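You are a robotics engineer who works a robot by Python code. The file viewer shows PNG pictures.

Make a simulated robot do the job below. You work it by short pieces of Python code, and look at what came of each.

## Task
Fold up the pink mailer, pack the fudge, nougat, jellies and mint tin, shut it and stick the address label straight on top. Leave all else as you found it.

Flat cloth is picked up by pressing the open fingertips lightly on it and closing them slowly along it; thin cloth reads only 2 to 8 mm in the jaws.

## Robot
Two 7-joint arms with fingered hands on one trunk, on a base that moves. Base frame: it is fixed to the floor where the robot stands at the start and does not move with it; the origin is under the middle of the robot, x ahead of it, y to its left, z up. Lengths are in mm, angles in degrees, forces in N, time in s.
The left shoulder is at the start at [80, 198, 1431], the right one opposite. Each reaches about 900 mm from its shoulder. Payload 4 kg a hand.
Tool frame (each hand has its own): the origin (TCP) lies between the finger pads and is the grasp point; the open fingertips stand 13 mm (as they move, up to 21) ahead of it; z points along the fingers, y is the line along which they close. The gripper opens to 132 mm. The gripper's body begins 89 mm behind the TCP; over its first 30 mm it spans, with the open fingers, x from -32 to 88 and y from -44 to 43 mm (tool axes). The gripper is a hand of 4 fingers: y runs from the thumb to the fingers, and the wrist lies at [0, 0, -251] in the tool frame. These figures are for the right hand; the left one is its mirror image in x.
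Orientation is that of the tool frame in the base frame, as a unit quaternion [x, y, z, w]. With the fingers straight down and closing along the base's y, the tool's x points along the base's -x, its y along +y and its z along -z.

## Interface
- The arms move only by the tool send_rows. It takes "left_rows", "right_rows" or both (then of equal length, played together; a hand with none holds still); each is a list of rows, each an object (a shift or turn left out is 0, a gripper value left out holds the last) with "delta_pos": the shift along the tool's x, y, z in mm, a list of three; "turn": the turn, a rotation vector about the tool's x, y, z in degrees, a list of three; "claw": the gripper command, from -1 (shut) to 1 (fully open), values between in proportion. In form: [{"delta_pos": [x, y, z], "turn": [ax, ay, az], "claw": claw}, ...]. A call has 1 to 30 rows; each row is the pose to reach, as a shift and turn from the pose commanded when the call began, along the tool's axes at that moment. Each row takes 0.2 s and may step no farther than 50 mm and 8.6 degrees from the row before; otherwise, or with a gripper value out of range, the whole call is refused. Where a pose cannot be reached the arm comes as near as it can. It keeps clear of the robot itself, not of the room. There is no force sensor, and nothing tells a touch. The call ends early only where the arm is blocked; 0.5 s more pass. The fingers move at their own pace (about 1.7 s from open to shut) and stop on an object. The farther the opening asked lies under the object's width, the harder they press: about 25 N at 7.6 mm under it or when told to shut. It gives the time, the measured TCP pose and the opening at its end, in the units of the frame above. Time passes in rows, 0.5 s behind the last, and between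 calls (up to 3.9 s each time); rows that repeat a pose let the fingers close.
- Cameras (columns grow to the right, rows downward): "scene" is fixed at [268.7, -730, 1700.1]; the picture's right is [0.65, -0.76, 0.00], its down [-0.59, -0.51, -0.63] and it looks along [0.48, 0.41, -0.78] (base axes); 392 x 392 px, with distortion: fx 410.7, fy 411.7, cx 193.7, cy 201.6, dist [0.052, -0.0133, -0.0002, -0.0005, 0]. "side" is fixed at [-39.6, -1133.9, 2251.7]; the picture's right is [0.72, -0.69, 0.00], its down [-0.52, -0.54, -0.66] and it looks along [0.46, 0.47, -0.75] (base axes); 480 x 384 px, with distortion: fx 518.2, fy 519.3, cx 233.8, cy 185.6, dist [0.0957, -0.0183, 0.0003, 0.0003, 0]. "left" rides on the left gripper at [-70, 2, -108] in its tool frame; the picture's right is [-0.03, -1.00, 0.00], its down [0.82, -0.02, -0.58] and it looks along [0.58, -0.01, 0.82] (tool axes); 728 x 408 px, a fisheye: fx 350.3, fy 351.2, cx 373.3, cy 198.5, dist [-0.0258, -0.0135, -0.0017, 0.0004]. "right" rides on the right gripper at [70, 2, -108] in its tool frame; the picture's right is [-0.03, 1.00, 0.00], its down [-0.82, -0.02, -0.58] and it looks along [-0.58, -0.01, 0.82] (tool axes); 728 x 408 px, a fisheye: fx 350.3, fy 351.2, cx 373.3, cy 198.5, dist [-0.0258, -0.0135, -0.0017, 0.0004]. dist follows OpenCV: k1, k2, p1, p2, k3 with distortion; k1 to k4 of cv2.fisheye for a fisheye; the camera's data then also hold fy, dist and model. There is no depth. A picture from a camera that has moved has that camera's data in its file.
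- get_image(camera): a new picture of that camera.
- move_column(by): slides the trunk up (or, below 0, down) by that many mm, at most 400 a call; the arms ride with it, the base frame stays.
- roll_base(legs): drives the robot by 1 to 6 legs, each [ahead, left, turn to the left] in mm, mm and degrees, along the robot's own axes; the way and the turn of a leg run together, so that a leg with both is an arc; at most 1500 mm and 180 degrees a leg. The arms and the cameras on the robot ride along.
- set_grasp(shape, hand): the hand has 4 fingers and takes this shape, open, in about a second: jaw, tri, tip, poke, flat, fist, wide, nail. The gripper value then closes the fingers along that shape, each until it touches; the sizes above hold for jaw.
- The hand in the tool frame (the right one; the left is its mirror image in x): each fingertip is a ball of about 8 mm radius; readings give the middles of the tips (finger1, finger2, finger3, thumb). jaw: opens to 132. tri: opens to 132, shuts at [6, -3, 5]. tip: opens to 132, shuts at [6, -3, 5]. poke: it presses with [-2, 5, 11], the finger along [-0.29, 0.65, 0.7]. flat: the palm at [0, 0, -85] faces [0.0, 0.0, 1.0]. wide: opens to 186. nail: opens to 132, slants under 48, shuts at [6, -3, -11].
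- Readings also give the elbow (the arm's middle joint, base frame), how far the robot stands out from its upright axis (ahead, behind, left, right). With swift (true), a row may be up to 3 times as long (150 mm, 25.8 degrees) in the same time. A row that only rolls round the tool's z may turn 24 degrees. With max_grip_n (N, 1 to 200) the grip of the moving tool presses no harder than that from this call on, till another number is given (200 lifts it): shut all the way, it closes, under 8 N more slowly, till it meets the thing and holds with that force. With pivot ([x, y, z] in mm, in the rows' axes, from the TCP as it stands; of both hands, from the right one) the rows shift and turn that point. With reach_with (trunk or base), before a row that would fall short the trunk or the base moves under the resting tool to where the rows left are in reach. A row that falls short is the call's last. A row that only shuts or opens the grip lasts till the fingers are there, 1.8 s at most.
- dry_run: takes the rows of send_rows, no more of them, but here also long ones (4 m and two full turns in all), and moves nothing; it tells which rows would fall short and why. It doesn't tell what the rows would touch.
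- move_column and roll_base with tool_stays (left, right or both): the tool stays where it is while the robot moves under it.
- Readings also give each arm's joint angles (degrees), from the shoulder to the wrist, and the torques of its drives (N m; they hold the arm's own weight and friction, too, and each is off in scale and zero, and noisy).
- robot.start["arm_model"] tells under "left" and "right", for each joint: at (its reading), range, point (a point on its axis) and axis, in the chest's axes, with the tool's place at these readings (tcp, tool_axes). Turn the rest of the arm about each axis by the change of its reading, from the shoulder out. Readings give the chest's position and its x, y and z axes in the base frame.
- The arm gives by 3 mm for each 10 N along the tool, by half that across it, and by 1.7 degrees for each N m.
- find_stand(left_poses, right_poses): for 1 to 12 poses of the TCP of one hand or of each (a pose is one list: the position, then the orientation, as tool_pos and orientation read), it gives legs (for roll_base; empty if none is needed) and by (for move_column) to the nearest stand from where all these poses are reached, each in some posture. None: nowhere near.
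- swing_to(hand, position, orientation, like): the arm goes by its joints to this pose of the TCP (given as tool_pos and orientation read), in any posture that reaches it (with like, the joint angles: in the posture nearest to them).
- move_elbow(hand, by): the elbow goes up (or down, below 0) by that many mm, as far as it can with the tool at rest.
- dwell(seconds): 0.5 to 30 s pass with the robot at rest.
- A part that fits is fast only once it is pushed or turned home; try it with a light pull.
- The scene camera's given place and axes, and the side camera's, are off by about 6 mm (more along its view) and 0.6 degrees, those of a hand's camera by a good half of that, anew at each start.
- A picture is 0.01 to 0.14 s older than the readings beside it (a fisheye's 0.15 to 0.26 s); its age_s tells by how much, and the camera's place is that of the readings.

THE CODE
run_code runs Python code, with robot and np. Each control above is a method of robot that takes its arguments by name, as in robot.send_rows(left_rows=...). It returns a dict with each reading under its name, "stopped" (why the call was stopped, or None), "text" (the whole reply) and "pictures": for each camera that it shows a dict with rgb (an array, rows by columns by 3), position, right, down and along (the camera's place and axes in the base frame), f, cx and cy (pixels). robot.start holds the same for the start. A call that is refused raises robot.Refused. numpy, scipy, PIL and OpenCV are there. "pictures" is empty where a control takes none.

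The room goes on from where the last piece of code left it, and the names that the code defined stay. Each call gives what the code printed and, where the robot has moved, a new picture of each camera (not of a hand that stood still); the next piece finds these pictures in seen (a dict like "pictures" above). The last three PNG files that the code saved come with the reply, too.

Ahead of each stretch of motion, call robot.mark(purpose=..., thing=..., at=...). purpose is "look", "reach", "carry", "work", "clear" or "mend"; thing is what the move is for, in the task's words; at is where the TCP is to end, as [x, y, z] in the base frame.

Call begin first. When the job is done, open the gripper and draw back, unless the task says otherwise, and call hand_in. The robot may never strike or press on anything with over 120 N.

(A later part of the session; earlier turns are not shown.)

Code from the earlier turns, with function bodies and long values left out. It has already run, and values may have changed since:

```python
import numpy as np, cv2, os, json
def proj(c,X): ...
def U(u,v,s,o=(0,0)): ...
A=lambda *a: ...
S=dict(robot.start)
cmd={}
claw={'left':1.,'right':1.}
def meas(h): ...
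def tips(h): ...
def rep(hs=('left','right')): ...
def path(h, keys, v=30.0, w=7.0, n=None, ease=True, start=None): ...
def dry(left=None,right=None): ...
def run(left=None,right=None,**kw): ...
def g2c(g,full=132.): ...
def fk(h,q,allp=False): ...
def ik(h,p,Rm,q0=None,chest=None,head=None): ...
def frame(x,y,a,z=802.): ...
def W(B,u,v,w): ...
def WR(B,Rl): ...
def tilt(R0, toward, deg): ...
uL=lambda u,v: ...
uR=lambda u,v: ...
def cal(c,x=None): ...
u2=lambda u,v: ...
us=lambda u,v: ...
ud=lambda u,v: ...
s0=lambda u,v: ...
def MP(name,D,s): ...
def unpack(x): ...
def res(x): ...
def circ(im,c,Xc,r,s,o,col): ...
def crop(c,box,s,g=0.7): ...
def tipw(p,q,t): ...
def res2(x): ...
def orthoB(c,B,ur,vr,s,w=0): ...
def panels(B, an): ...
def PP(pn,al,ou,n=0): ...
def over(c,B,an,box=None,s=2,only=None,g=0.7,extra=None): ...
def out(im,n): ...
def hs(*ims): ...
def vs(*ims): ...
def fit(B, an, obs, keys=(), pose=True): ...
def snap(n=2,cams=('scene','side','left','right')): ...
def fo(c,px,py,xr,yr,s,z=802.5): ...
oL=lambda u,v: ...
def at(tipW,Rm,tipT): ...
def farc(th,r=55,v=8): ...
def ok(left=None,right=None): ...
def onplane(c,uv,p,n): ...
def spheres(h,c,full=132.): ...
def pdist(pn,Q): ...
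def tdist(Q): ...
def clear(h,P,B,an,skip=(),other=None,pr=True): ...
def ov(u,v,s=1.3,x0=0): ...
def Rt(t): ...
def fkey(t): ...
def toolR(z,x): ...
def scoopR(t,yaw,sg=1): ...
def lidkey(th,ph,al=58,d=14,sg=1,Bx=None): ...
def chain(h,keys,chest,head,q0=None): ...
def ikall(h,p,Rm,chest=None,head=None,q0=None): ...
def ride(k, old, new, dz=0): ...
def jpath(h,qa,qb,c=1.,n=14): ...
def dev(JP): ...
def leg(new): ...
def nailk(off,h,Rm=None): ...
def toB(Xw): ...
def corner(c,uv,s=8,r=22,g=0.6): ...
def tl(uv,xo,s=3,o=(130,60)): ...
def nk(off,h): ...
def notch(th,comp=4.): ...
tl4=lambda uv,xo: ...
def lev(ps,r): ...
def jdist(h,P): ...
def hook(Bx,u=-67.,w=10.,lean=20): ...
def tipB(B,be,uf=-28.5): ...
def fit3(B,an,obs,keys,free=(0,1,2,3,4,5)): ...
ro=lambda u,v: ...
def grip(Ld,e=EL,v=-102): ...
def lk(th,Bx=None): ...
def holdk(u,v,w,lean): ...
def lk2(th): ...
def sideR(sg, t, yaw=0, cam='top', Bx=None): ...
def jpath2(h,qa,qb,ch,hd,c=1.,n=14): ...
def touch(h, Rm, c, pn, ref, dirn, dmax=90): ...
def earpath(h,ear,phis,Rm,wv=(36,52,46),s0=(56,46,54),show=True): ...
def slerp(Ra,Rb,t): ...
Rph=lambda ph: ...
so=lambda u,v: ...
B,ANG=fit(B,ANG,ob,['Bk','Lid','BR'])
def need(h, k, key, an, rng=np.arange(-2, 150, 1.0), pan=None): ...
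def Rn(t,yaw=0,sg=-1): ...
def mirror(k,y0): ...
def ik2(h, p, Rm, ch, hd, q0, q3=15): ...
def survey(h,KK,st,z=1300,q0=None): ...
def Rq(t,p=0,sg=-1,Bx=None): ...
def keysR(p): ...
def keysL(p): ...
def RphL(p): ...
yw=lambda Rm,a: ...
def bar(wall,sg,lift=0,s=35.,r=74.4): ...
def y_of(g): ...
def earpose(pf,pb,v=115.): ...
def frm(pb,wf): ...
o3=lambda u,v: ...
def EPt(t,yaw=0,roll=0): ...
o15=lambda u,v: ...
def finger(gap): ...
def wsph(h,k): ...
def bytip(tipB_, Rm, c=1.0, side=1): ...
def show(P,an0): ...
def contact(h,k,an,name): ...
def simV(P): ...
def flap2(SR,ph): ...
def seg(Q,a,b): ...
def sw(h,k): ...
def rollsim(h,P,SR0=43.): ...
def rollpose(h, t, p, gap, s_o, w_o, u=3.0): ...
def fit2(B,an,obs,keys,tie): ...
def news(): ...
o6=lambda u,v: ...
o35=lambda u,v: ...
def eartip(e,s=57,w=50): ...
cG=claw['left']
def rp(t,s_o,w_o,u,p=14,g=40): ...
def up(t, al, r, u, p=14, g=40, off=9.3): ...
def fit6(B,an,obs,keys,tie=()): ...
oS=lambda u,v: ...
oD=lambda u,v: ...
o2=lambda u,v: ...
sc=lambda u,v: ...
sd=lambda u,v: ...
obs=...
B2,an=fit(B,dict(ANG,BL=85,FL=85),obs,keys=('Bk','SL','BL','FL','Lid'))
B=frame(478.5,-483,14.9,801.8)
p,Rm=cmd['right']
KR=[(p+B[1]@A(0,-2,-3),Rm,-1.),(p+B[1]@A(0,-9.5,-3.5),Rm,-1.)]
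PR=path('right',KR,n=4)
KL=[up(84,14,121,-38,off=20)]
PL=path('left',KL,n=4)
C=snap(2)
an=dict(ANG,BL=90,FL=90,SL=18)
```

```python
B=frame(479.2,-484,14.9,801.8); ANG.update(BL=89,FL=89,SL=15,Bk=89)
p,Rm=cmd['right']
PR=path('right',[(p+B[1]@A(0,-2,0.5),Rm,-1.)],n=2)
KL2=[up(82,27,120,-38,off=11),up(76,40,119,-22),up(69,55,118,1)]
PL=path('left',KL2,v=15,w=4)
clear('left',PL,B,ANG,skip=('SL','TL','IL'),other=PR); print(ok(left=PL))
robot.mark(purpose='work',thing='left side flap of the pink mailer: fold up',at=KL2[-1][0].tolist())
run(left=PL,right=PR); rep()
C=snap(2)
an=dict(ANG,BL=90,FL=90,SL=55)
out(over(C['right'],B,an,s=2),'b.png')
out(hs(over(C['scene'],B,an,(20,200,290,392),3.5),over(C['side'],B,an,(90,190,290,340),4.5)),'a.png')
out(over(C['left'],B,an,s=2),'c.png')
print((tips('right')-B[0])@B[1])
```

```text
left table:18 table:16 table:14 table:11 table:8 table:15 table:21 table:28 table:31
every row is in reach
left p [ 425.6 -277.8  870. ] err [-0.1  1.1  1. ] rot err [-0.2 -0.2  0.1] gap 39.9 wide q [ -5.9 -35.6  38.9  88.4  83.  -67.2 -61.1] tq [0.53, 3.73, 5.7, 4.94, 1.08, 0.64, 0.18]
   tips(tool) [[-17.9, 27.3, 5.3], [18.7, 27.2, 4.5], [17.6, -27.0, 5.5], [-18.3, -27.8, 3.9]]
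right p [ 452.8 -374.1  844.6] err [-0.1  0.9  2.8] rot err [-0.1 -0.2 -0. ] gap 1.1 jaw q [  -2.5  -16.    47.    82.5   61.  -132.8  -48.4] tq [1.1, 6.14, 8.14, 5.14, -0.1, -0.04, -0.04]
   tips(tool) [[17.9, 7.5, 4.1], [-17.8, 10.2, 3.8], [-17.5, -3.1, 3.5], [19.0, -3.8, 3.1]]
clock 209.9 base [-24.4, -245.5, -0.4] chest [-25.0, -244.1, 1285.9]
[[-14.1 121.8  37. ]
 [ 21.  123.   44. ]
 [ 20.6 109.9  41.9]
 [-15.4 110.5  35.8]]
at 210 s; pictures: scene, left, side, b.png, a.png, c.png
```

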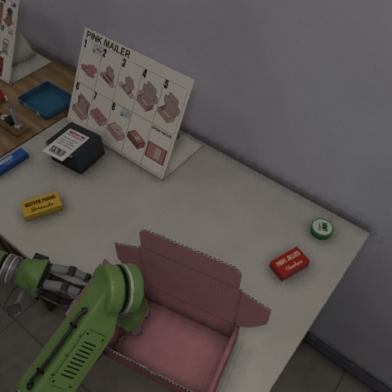

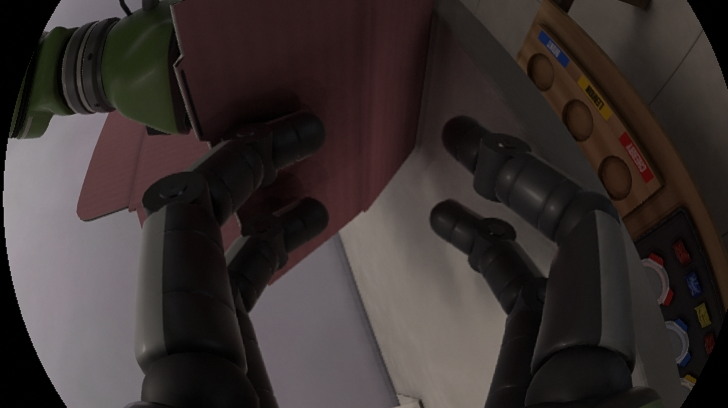

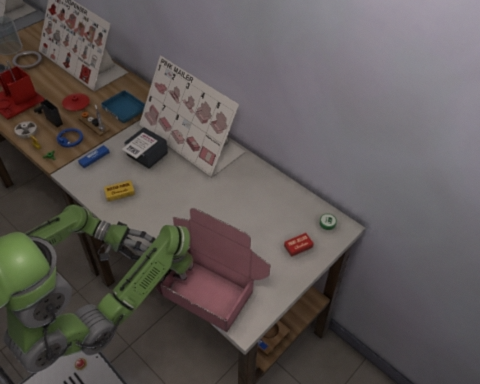

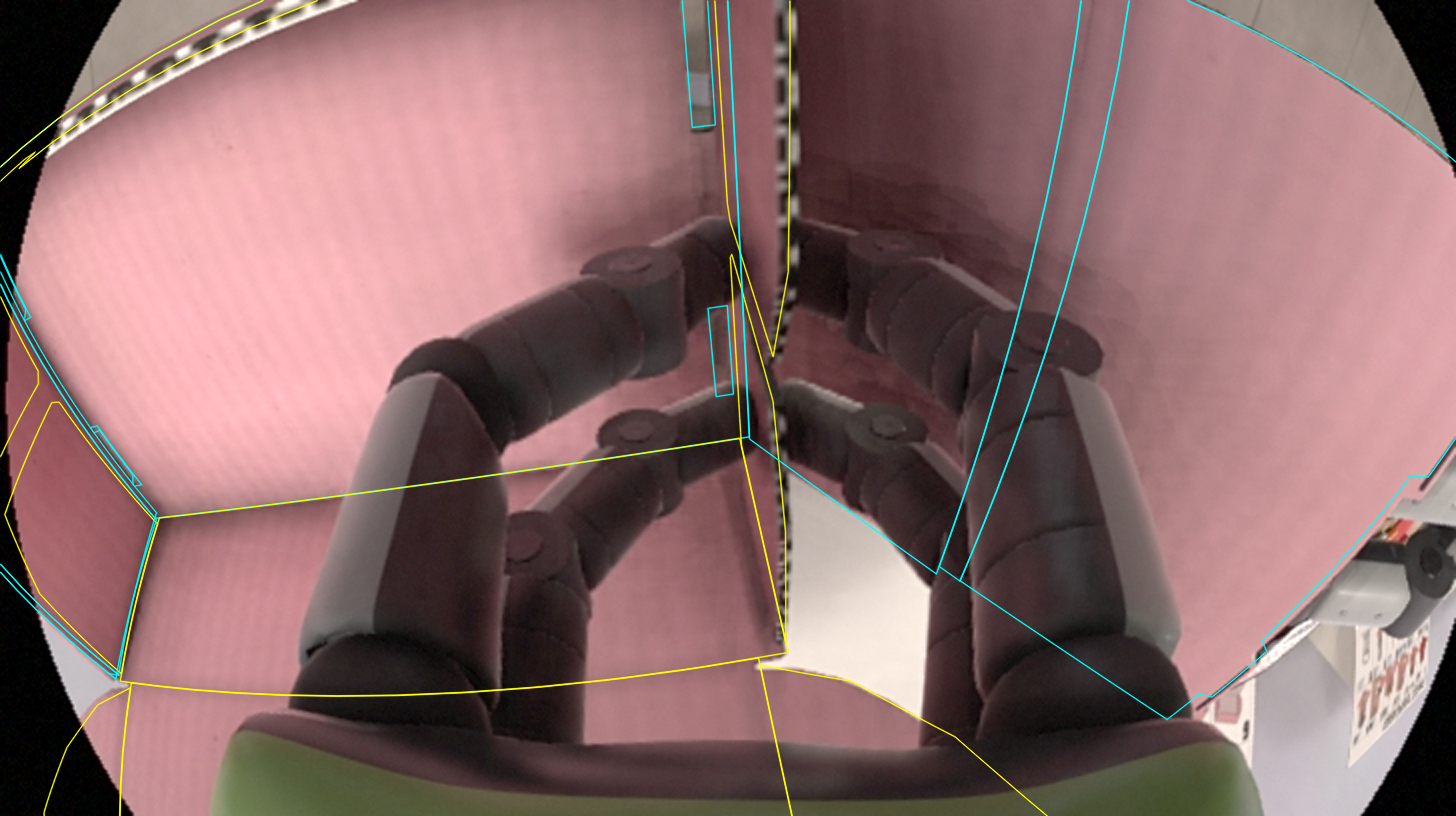

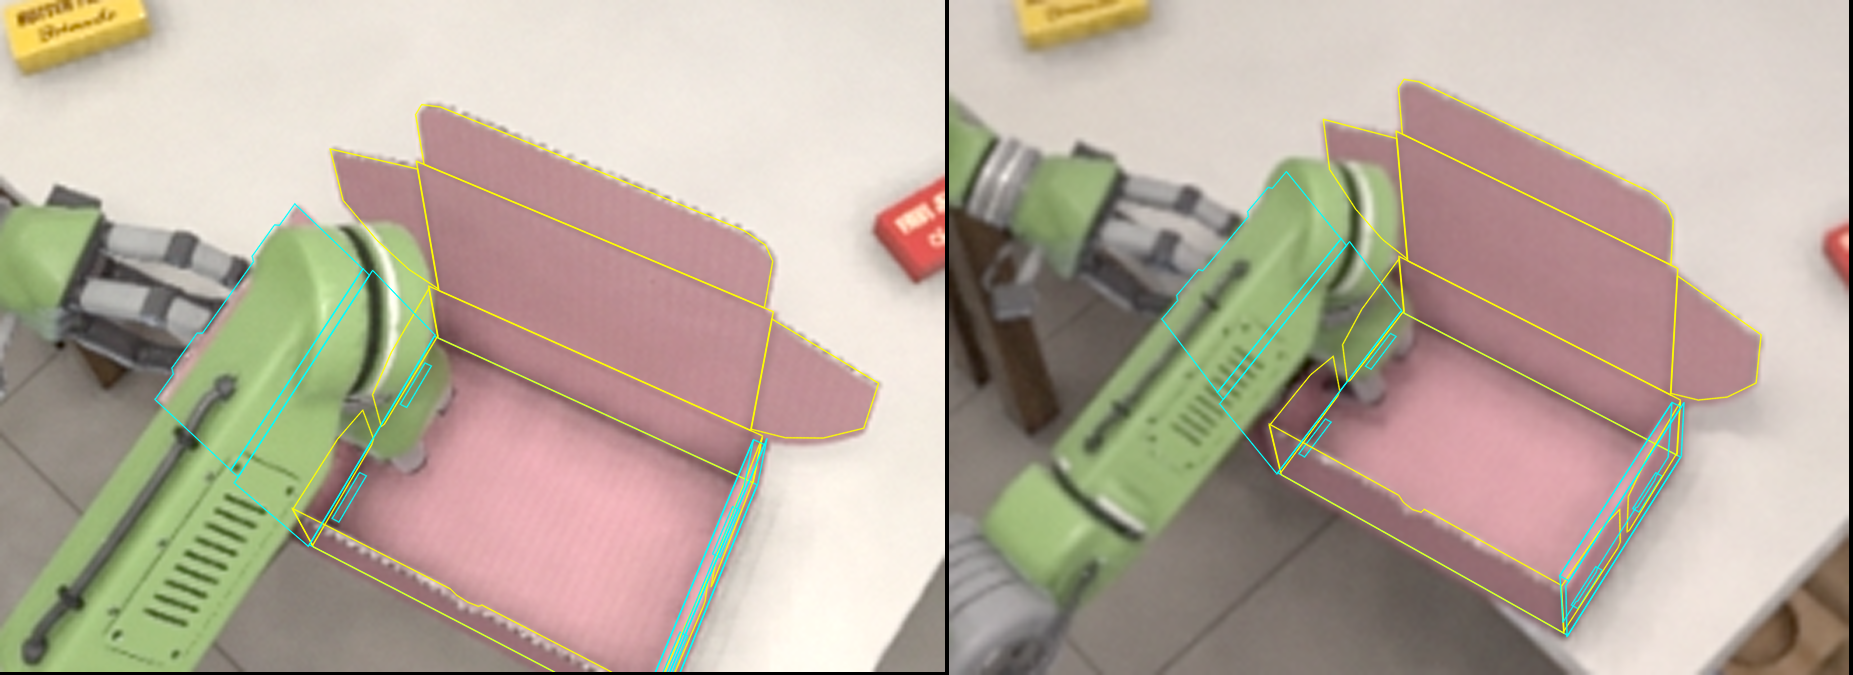

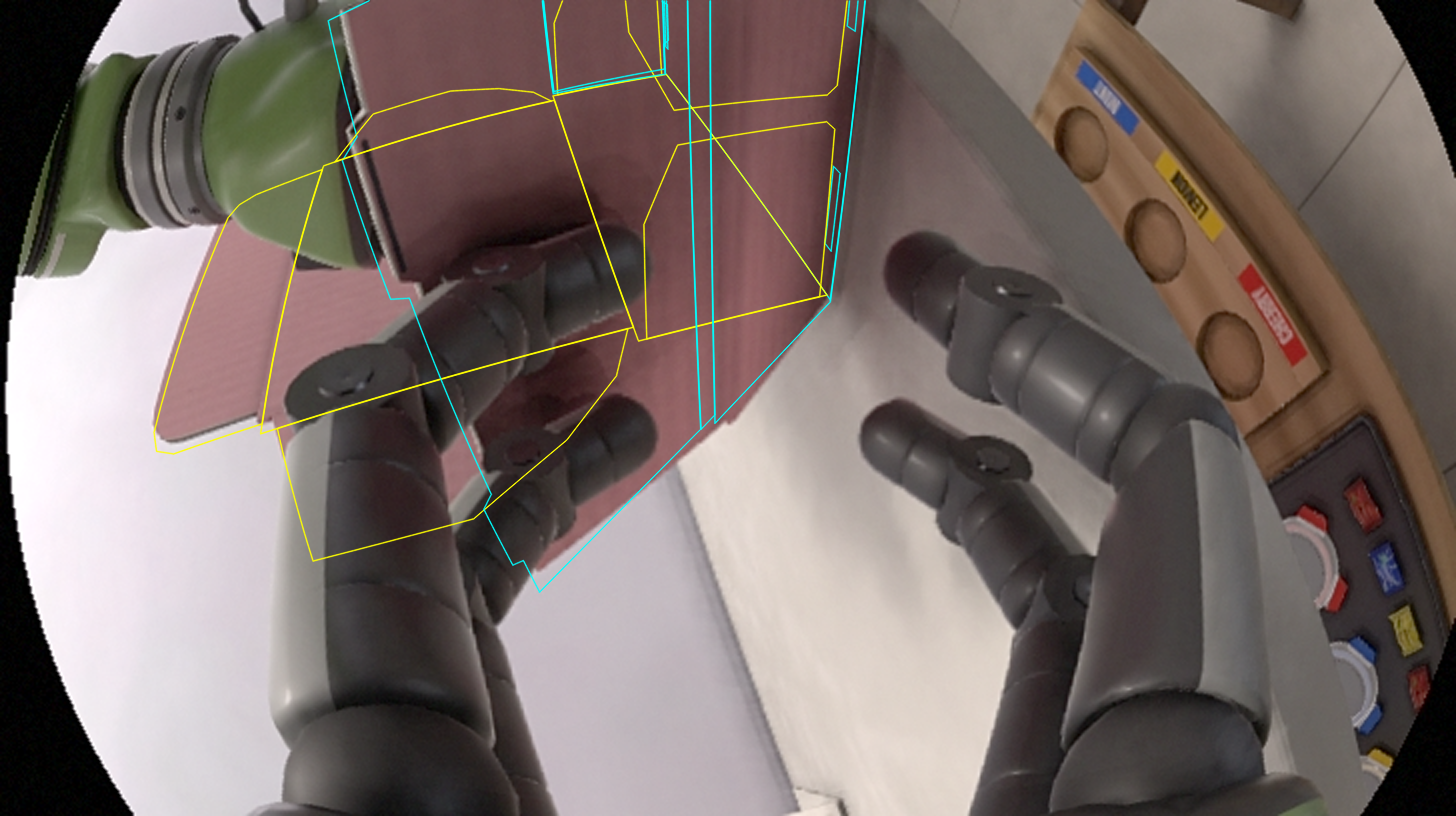

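```python
ANG.update(BL=89,FL=89,SL=51,TL=4,IL=4,Bk=89)
p,Rm=meas('right')
c18=g2c(18)
st=(p+A(0,0,0.5),Rm,c18)
KR=[(W(B,4,112,70),Rq(10,10),c18),(W(B,5,95,92),Rq(10,9),c18),(W(B,6,30,85),Rq(9,7),c18),(W(B,6,-25,40),Rq(8,5),c18),(W(B,6,-30,16),Rq(8,5),c18)]
PR=path('right',KR,v=25,w=5,start=st)
Lh=[(cmd['left'][0],cmd['left'][1],cG)]
clear('right',[st]+PR,B,ANG,other=Lh); print(ok(right=PR))
hold=(W(B,6,-30,7),Rq(8,5),-1.)
KRo=[rp(62,-50,58,3),rp(58,-15,58,3),rp(45,-10,58,3),rp(28,-10,58,3),rp(12,-10,56,3),rp(2,-10,52,3)]
print([np.round(toB(k[0])) for k in KRo], toB(cmd['left'][0]))
P=path('left',KRo,v=12,w=5)
clear('left',P,B,ANG,skip=('SL','TL','IL'),other=[hold]); print(ok(left=P))
r_=rollsim('left',P,SR0=50.)
print(np.round(toB(tips('left'))))
```

```text
right BL:3 BL:3 BL:4 FL:15 FL:23 Lid:31 Lid:29 Lid:27 Lid:25 base:21 base:5 base:-1
every row is in reach
[array([  3., 163.,  87.]), array([  3., 126.,  87.]), array([  3., 115.,  84.]), array([  3., 108.,  79.]), array([  3., 103.,  71.]), array([  3., 100.,  62.])] [  1.  211.9  67.2]
left table:33 table:38 table:44 table:48 FL:48 FL:42 FL:31 FL:19 FL:9 FL:5 FL:3 FL:1 FL:1 FL:1 FL:1 FL:1 FL:1 FL:1 FL:1 FL:1 FL:1 FL:1 FL:1
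left hand would fall short: row 20, 21, 22, 23 (row 20: the arm would meet the other arm; short by 4.0 mm and 5.0 degrees; the last pose is in reach with the trunk moved by -300.0 mm; with reach_with the robot looks for a place from which the rows are in reach
[  1. 210.  69.] 28 SR 56.0 phi 0.0 outer (38.3, 71) inner (-0.3, 40) low 27
[  1. 204.  72.] 28 SR 59.0 phi 1.5 outer (37.3, 71) inner (-0.2, 39) low 31
[  2. 195.  78.] 28 SR 65.0 phi 0.0 outer (36.4, 71) inner (-0.2, 38) low 38
[  2. 185.  83.] 28 SR 71.0 phi 0.0 outer (35.5, 71) inner (0.4, 37) low 44
[  3. 174.  86.] 28 SR 76.0 phi 1.5 outer (33.9, 71) inner (0.2, 35) low 49
[  3. 164.  87.] 28 SR 82.0 phi 0.0 outer (31.9, 71) inner (-0.0, 33) low 50
[  3. 152.  87.] 28 SR 87.0 phi 4.5 outer (27.3, 61) inner (0.2, 30) low 50
[  3. 140.  87.] 28 SR 90.0 phi 17.5 outer (18.6, 59) inner (0.3, 28) low 50
[  3. 129.  87.] 28 SR 90.0 phi 35.0 outer (8.8, 59) inner (0.2, 29) low 50
[  3. 123.  86.] 28 SR 89.0 phi 48.0 outer (3.1, 60) inner (-0.2, 31) low 50
[  3. 119.  86.] 28 SR 90.0 phi 55.0 outer (2.0, 59) inner (-0.1, 32) low 50
[  3. 116.  85.] 28 SR 89.0 phi 65.0 outer (-0.1, 59) inner (-0.1, 33) low 50
[  3. 113.  84.] 28 SR 90.0 phi 70.5 outer (0.5, 59) inner (0.2, 33) low 50
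[  3. 111.  82.] 28 SR 90.0 phi 77.5 outer (0.5, 59) inner (0.6, 33) low 50
[  3. 109.  81.] 28 SR 90.0 phi 83.0 outer (0.6, 59) inner (0.1, 34) low 50
[  3. 108.  79.] 28 SR 89.0 phi 90.0 outer (-0.3, 59) inner (-0.2, 36) low 50
[  3. 106.  77.] 28 SR 90.0 phi 95.5 outer (0.8, 59) inner (-0.0, 35) low 50
[  3. 105.  75.] 28 SR 89.0 phi 102.5 outer (-0.3, 59) inner (-0.2, 38) low 49
[  3. 103.  72.] 28 SR 89.0 phi 109.5 outer (-0.3, 58) inner (0.3, 39) low 49
[  3. 102.  69.] 28 SR 90.0 phi 115.0 outer (0.8, 57) inner (-0.2, 39) low 47
[  3. 101.  66.] 28 SR 89.0 phi 122.0 outer (-0.2, 55) inner (-0.2, 42) low 46
[  3. 101.  63.] 28 SR 89.0 phi 126.0 outer (-0.2, 54) inner (-0.3, 44) low 44
[  3. 100.  62.] 28 SR 89.0 phi 128.5 outer (-0.2, 53) inner (0.7, 44) low 44
[[-15. 194.  90.]
 [ 20. 204.  94.]
 [ 20. 222.  43.]
 [-16. 215.  39.]]
at 210 s; pictures: scene, side
```

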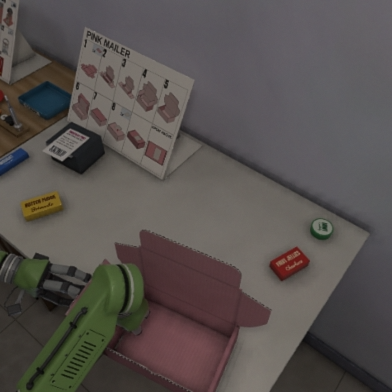

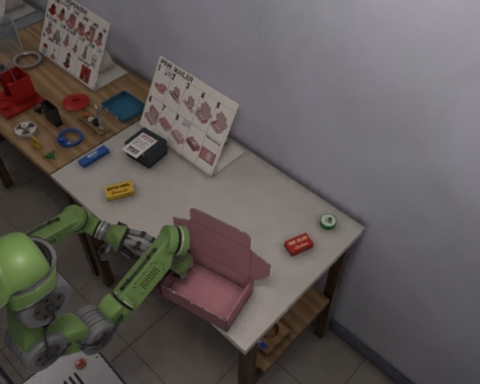

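```python
p,Rm=cmd['right']; pm,_=meas('right')
p1=p+A(0,0,3)
robot.mark(purpose='clear',thing='left ears of the pink mailer',at=p1.tolist())
run(right=[(p1,Rm,-1.),(p1,Rm,c18)]); rep(['right'])
assert S['right_finger_gap']>12
KR=[(W(B,4,113,70),Rq(10,10),c18),(W(B,5,97,92),Rq(10,9),c18),(W(B,6,30,85),Rq(6,6),c18),(W(B,8,-35,40),Rq(2,2),c18),(W(B,8,-40,17),Rq(1,1),c18)]
PR=path('right',KR,v=27,w=5)
PR=[(a,b,c18 if i<5 else -1.) for i,(a,b,c) in enumerate(PR)]
clear('right',PR,B,ANG,other=Lh); print(ok(right=PR))
robot.mark(purpose='reach',thing='floor of the pink mailer, to hold it down',at=KR[-1][0].tolist())
run(right=PR); rep()
C=snap(2)
an=dict(ANG,BL=87,FL=87)
out(over(C['right'],B,an,s=2),'b.png')
out(hs(over(C['scene'],B,an,(20,200,290,392),3.5),over(C['side'],B,an,(90,190,290,340),4.5)),'a.png')
out(over(C['left'],B,an,s=2),'c.png')
```

```text
right p [ 453. -377.  844.] err [ 0.1 -2.  -0.8] rot err [-0.  0.  0.] gap 17.9 jaw q [  -2.4  -16.1   47.4   82.3   61.4 -133.4  -48.1] tq [0.41, 7.79, 9.87, 6.63, 0.62, 0.36, -0.01]
   tips(tool) [[18.5, 14.9, 3.7], [-17.6, 17.0, 4.7], [-18.2, -18.1, 4.6], [19.4, -16.0, 5.3]]
clock 211.6 base [-24.3, -245.6, -0.4] chest [-23.5, -246.5, 1285.6]
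right BL:3 FL:6 FL:18 FL:30 Lid:28 Lid:24 Lid:19 Lid:15 base:11 base:4
every row is in reach
left p [ 425.2 -280.2  869.9] err [-0.5 -1.3  0.9] rot err [-0.1 -0.1  0.1] gap 39.5 wide q [ -6.  -35.8  39.   88.6  82.9 -67.  -61. ] tq [1.06, 3.08, 5.45, 4.25, 0.99, 0.45, 0.12]
   tips(tool) [[-17.9, 28.1, 4.8], [18.7, 27.2, 4.5], [17.6, -27.0, 5.5], [-18.3, -27.8, 3.9]]
right p [ 496.8 -520.7  817.7] err [-0.4 -0.1 -1.1] rot err [ 0.2  0.1 -0.1] gap 0.2 jaw q [  10.7    2.8   37.7   66.8   52.7 -136.1  -64.1] tq [0.71, 11.25, 10.72, 7.34, 0.26, -0.01, -0.04]
   tips(tool) [[18.5, 6.0, 4.7], [-18.1, 5.9, 4.2], [-18.0, -3.2, 4.7], [19.4, -4.2, 5.2]]
clock 214.1 base [-24.3, -245.6, -0.4] chest [-23.1, -246.8, 1285.6]
at 214 s; pictures: scene, right, side, b.png, a.png, c.png
```

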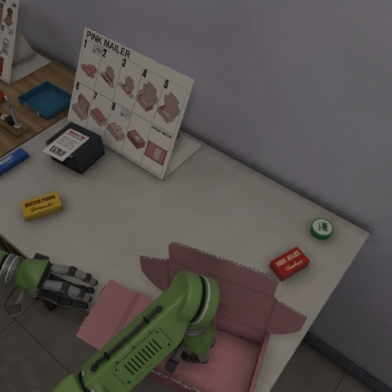

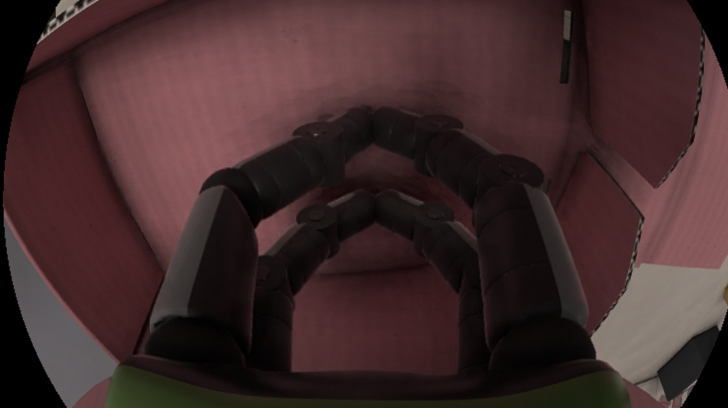

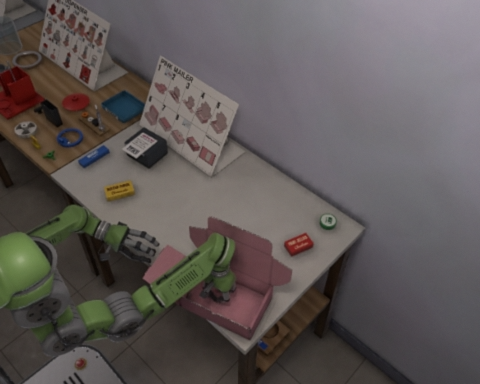

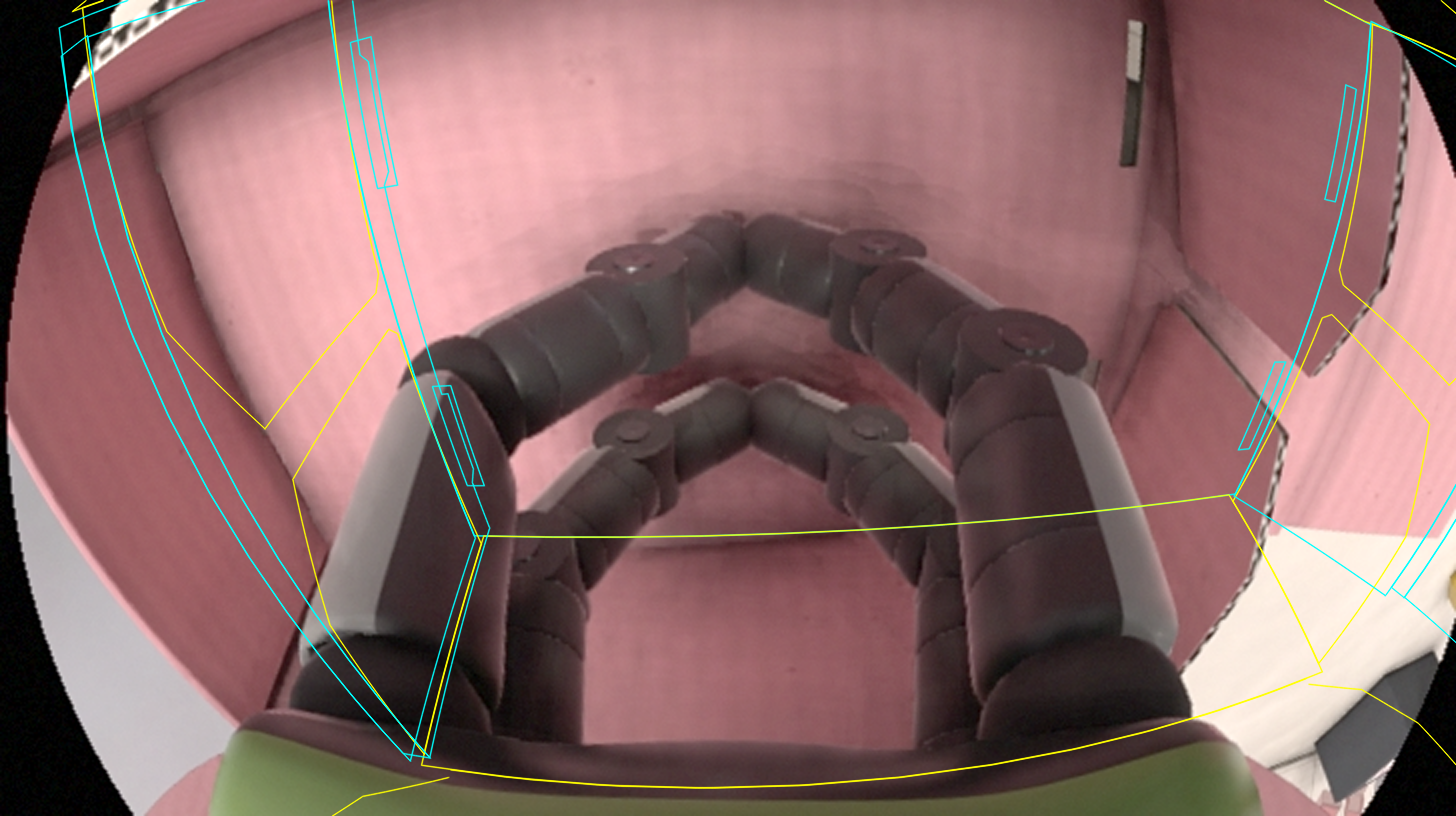

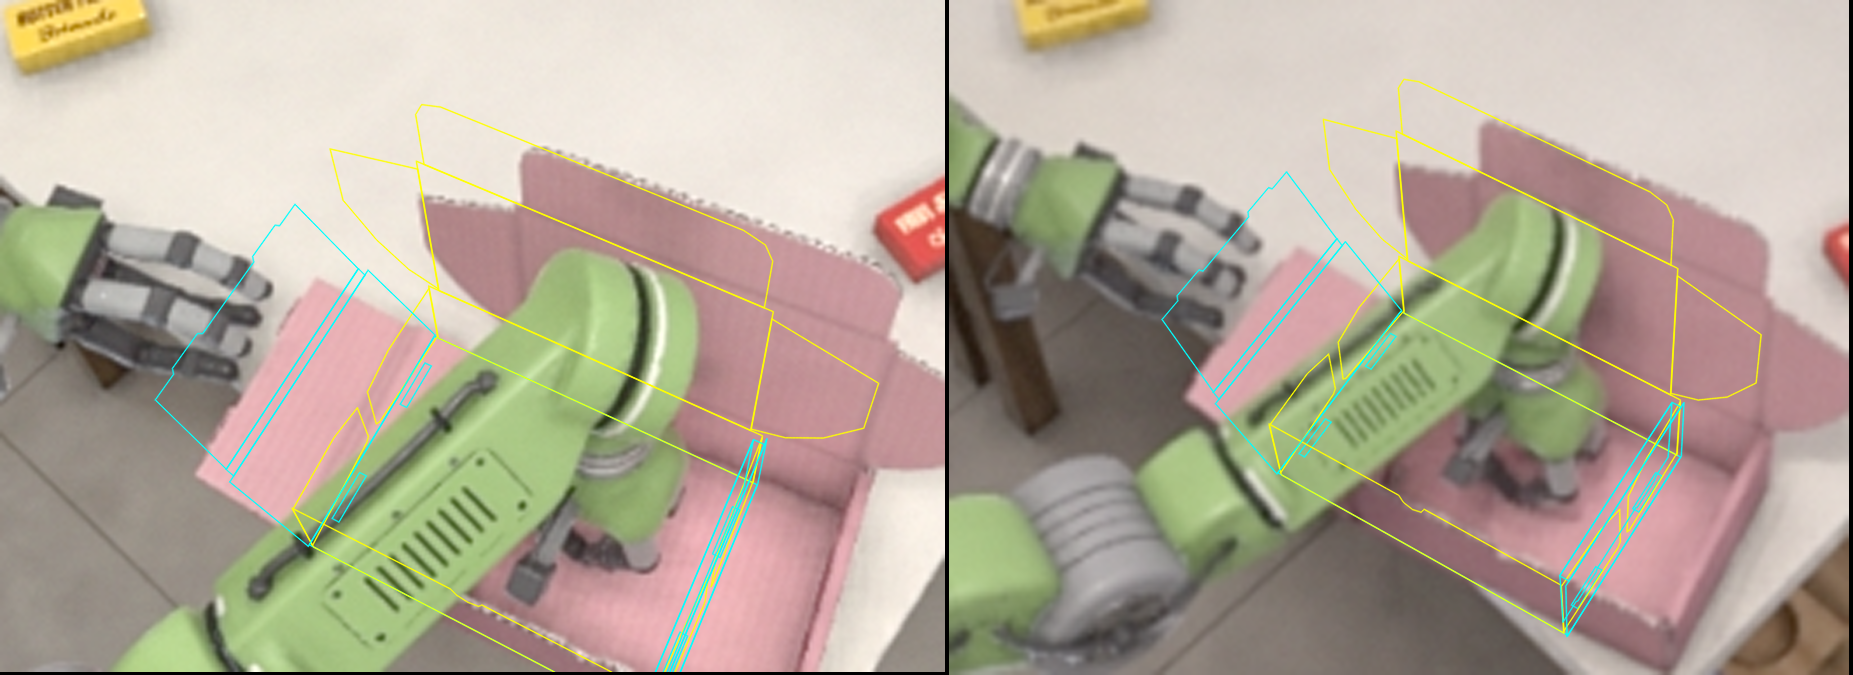

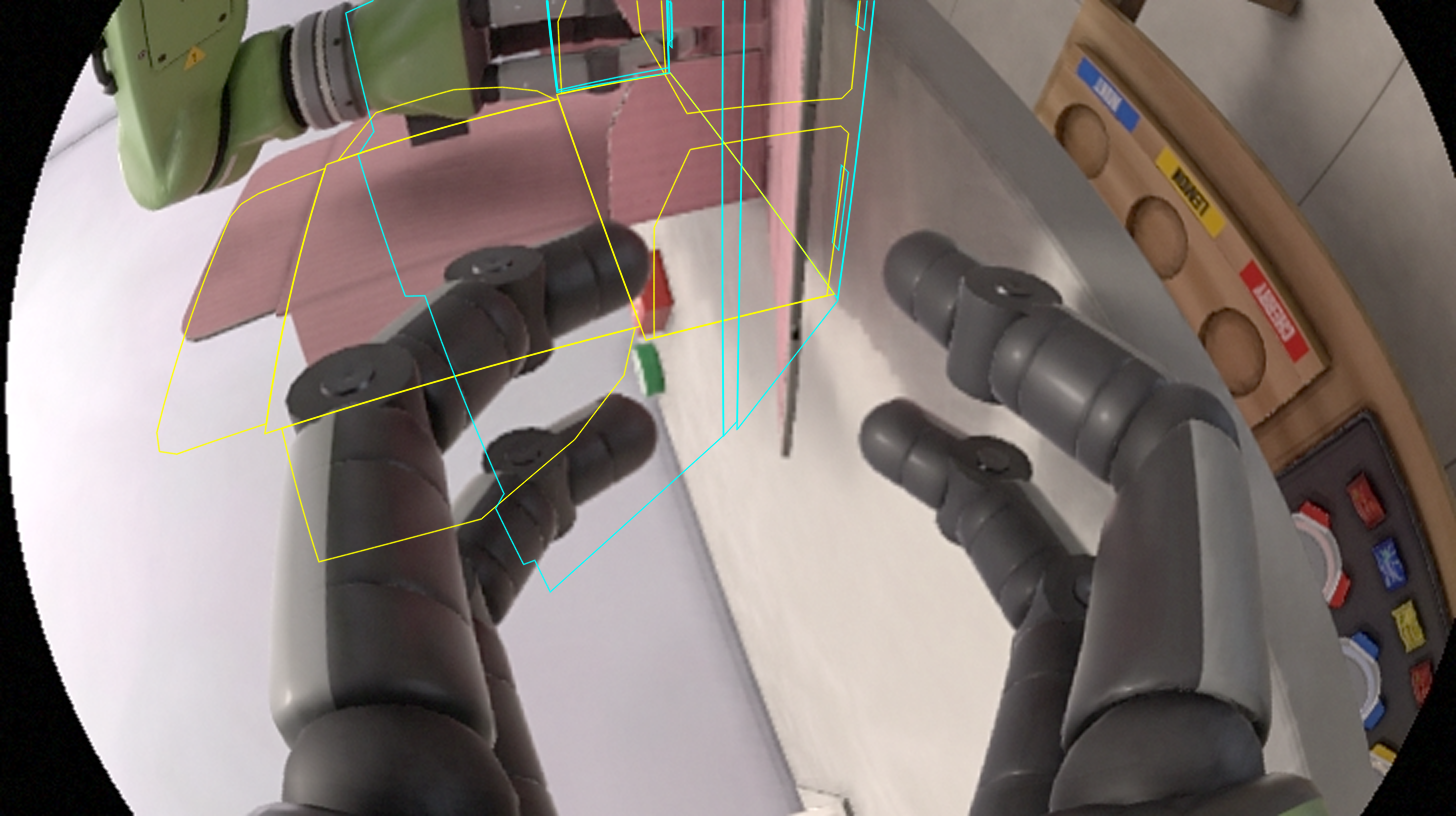

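```python
sc=lambda u,v: U(u,v,3.5,(20,200)); sd=lambda u,v: U(u-949,v,4.5,(90,190))
obs=[(C['right'],o2(1128,20),'base',109,-57),(C['right'],o2(1120,166),'base',109,-25),(C['right'],o2(1145,21),'base',114,-57),
     (C['right'],o2(147,120),'base',-110,-76.5),
     (C['right'],o2(1313,376),'FL',53,72),(C['right'],o2(1388,285),'FL',65,47),(C['right'],o2(1287,432),'BL',53,72),(C['right'],o2(1255,580),'BL',65,47),
     (C['scene'],sc(420,197),'DL',121,61.5),(C['side'],sd(1395,163),'DL',121,61.5),
     (C['scene'],sc(318,279),'IL',71,69),(C['scene'],sc(195,473),'IL',-71,69),(C['side'],sd(1298,247),'IL',71,69),(C['side'],sd(1186,398),'IL',-71,69),
     (C['side'],sd(1670,668),'SR',-77.5,0),(C['left'],o2(786,456),'IL',71,69)]
B2,an=fit(frame(495,-552,15,801.8),dict(ANG,BL=82,FL=82,SL=17,TL=0,IL=0),obs,keys=('Bk','SL','BL','FL'))
out(over(C['right'],B2,an,s=2),'b.png')
out(hs(over(C['scene'],B2,an,(60,220,330,392),3.5),over(C['side'],B2,an,(130,200,310,350),5)),'a.png')
out(hs(crop(C['right'],(540,0,728,360),3),over(C['left'],B2,an,(250,0,450,260),4)),'c.png')
```

```text
fit [ 505.4 -546.4   19.8] {'Bk': 89.3, 'SL': 21.1, 'BL': 81.6, 'FL': 79.5} res [1.7 0.5 0.9 3.3 3.7 1.6 1.8 2.1 1.9 0.8 1.6 1.9 0.9 0.7 1.8 5.2]
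at 214 s; pictures: b.png, a.png, c.png
```

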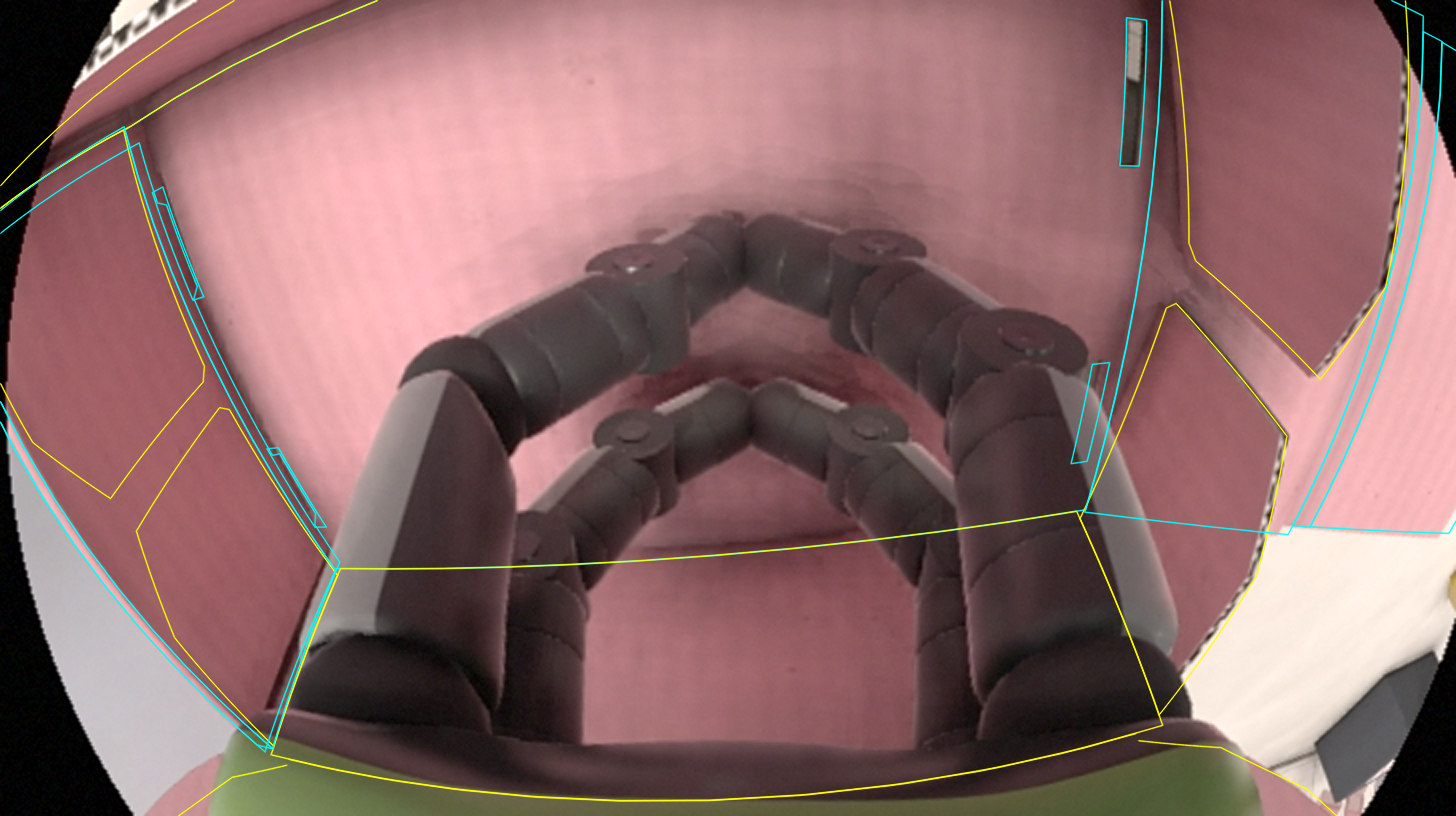

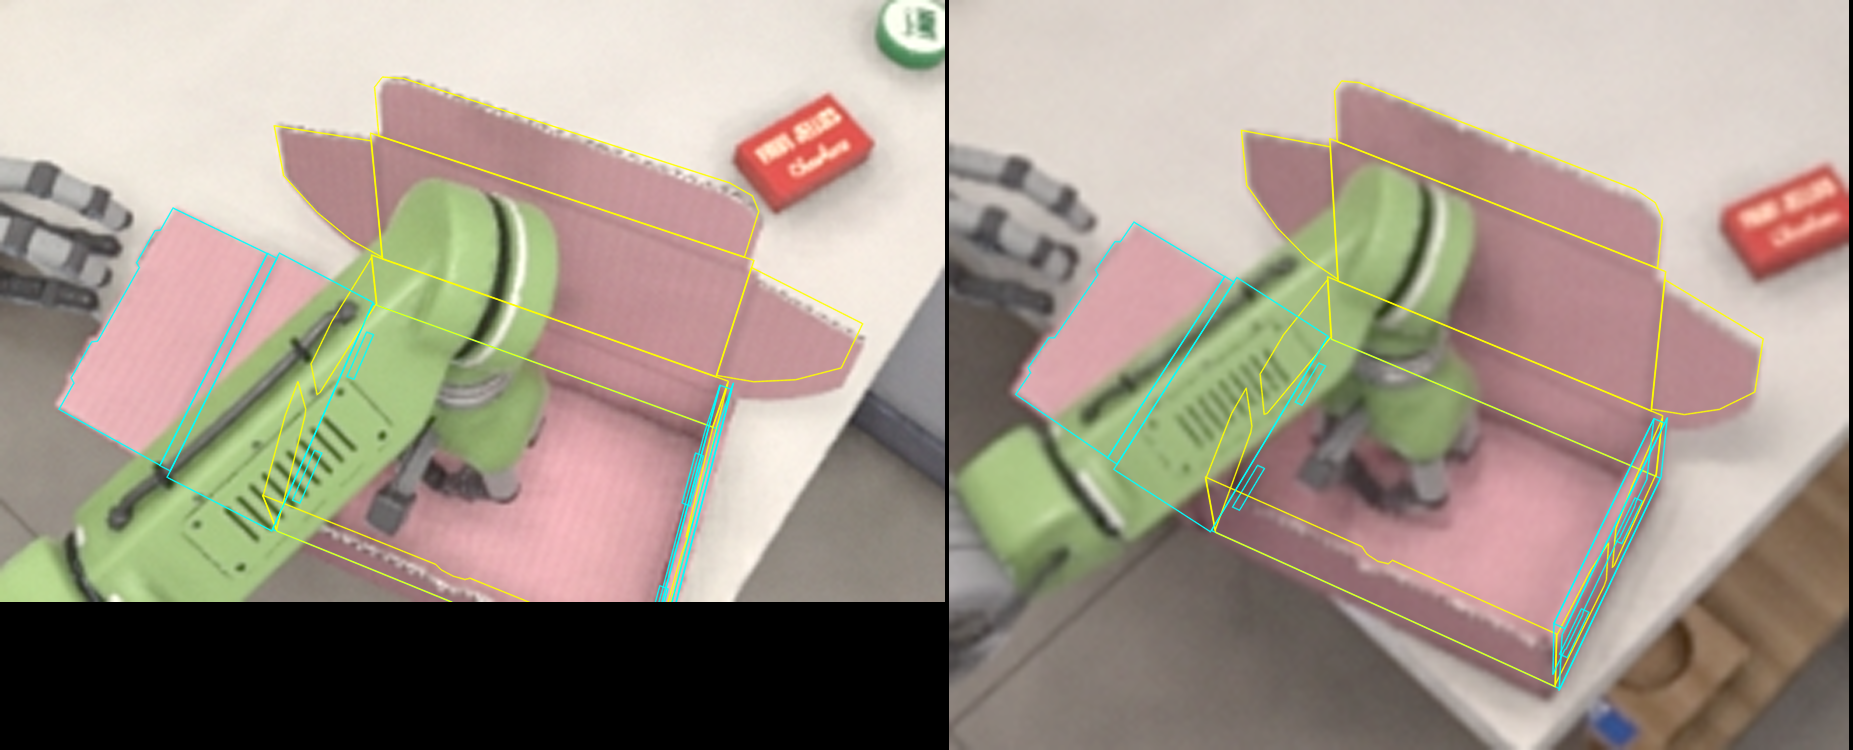

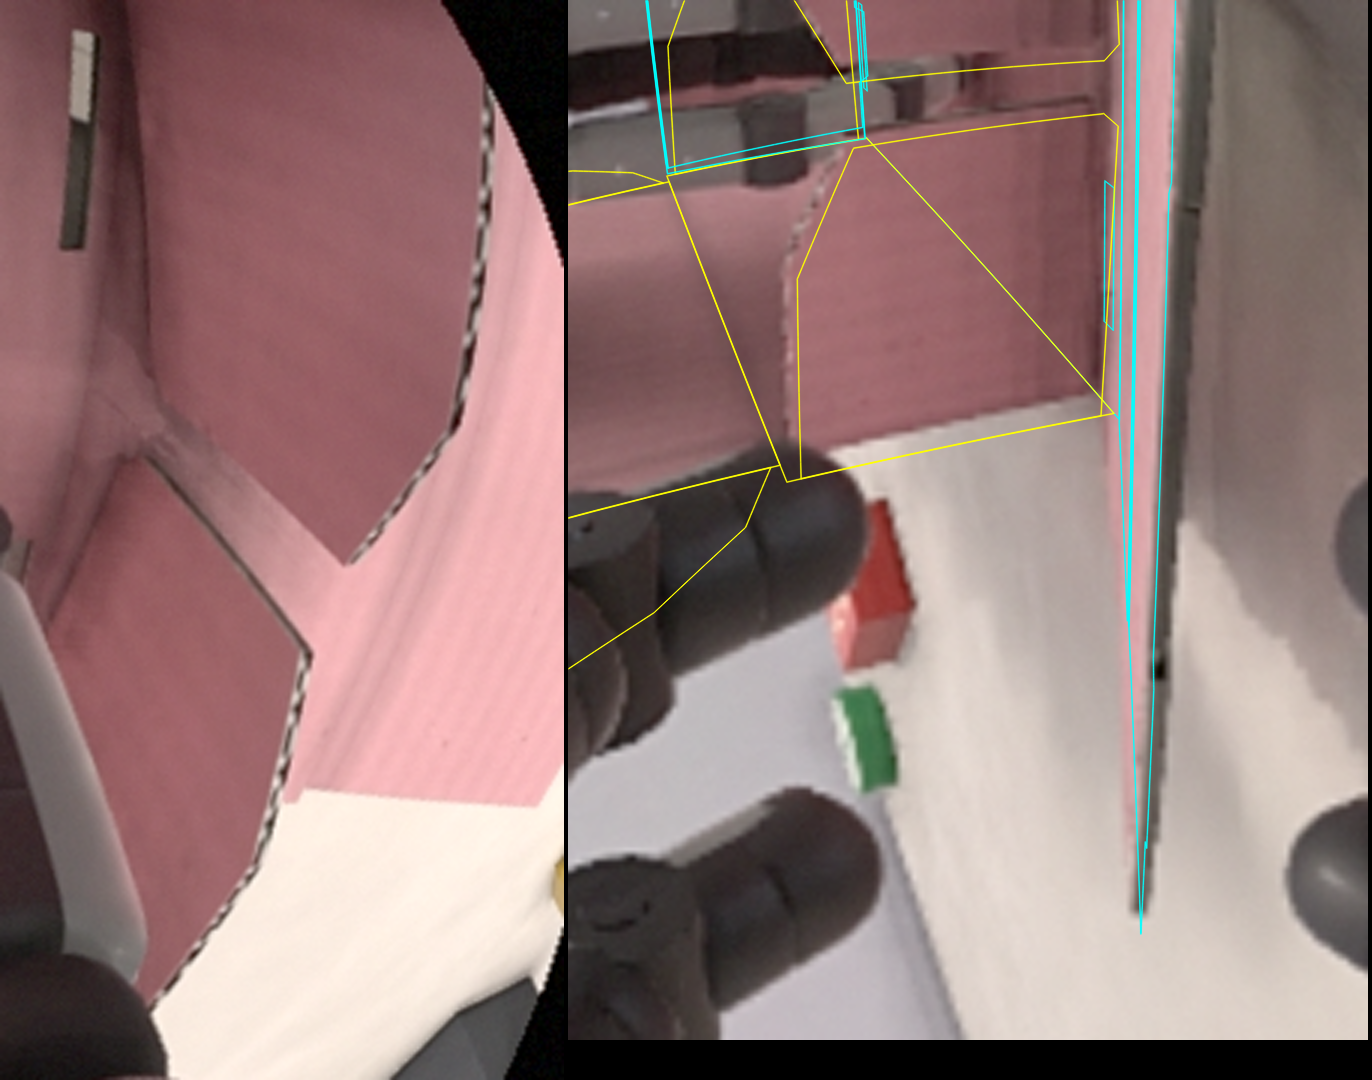

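```python
sc2=lambda u,v: U(u,v,3.5,(60,220)); sd2=lambda u,v: U(u-949,v,5,(130,200))
obs2=obs[:-2]+[(C['scene'],sc2(864,341),'DR',121,61.5),(C['scene'],sc2(842,385),'DR',65,61.5),(C['side'],sd2(1548,697),'SR',-77.5,0),(C['side'],sd2(1764,352),'DR',121,61.5),(C['scene'],sc2(731,391),'SR',77.5,71)]
# add points on the back crease by sliding along it
def linepts(c,uvs,Bx,an,pan,ou,rng):
    pn=panels(Bx,an)[pan]; al=np.arange(*rng,0.5); UV=proj(cal(c),np.array([PP(pn,a,ou) for a in al]))
    return [(c,uv,pan,al[np.linalg.norm(UV-uv,axis=1).argmin()],ou) for uv in uvs]
B3,an3=B2,an
for it in range(3):
    ex=linepts(C['right'],[o2(640,547),o2(760,544),o2(860,537)],B3,an3,'base',76.5,(-110,110))+linepts(C['right'],[o2(220,72),o2(350,8)],B3,an3,'base',-76.5,(-110,110))
    B3,an3=fit(B3,an3,obs2+ex+ex,keys=('Bk','SL','BL','FL','F'))
out(over(C['right'],B3,an3,s=2),'b.png')
out(hs(over(C['scene'],B3,an3,(60,220,330,392),3.5),over(C['side'],B3,an3,(130,200,310,350),5)),'a.png')
print((tips('right')-B3[0])@B3[1]); print((tips('left')-B3[0])@B3[1])
```

```text
fit [ 505.1 -546.6   19.6] {'Bk': 89.7, 'SL': 21.0, 'BL': 81.4, 'FL': 81.1, 'F': 87.7} res [1.5 0.5 0.9 3.9 3.2 1.7 0.6 3.2 1.9 0.8 1.5 1.8 0.8 0.6 4.  4.1 2.3 2.1 2.1 6.2 3.2 1.7 1.6 0.2 6.2 3.2 1.7 1.6 0.2]
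fit [ 505.1 -546.5   19.6] {'Bk': 89.7, 'SL': 20.9, 'BL': 81.4, 'FL': 81.2, 'F': 87.6} res [1.4 0.4 1.  3.9 3.4 1.6 0.6 3.2 1.9 0.8 1.5 1.7 0.8 0.6 3.9 4.1 2.3 2.1 2.1 6.2 3.2 1.8 1.5 0.4 6.2 3.2 1.8 1.5 0.4]
fit [ 505.1 -546.5   19.6] {'Bk': 89.7, 'SL': 20.9, 'BL': 81.4, 'FL': 81.2, 'F': 87.6} res [1.4 0.4 1.  3.9 3.4 1.6 0.6 3.2 1.9 0.8 1.5 1.7 0.8 0.6 3.9 4.1 2.3 2.1 2.1 6.2 3.2 1.8 1.5 0.4 6.2 3.2 1.8 1.5 0.4]
[[-17.   34.7  11. ]
 [ 19.5  31.6  12.1]
 [ 18.6  22.5  11.4]
 [-18.7  24.7  10.3]]
[[ -3.5 260.6  91.2]
 [ 32.5 266.6  93.6]
 [ 33.2 284.8  42.5]
 [ -2.5 281.3  39.2]]
at 214 s; pictures: b.png, a.png
```

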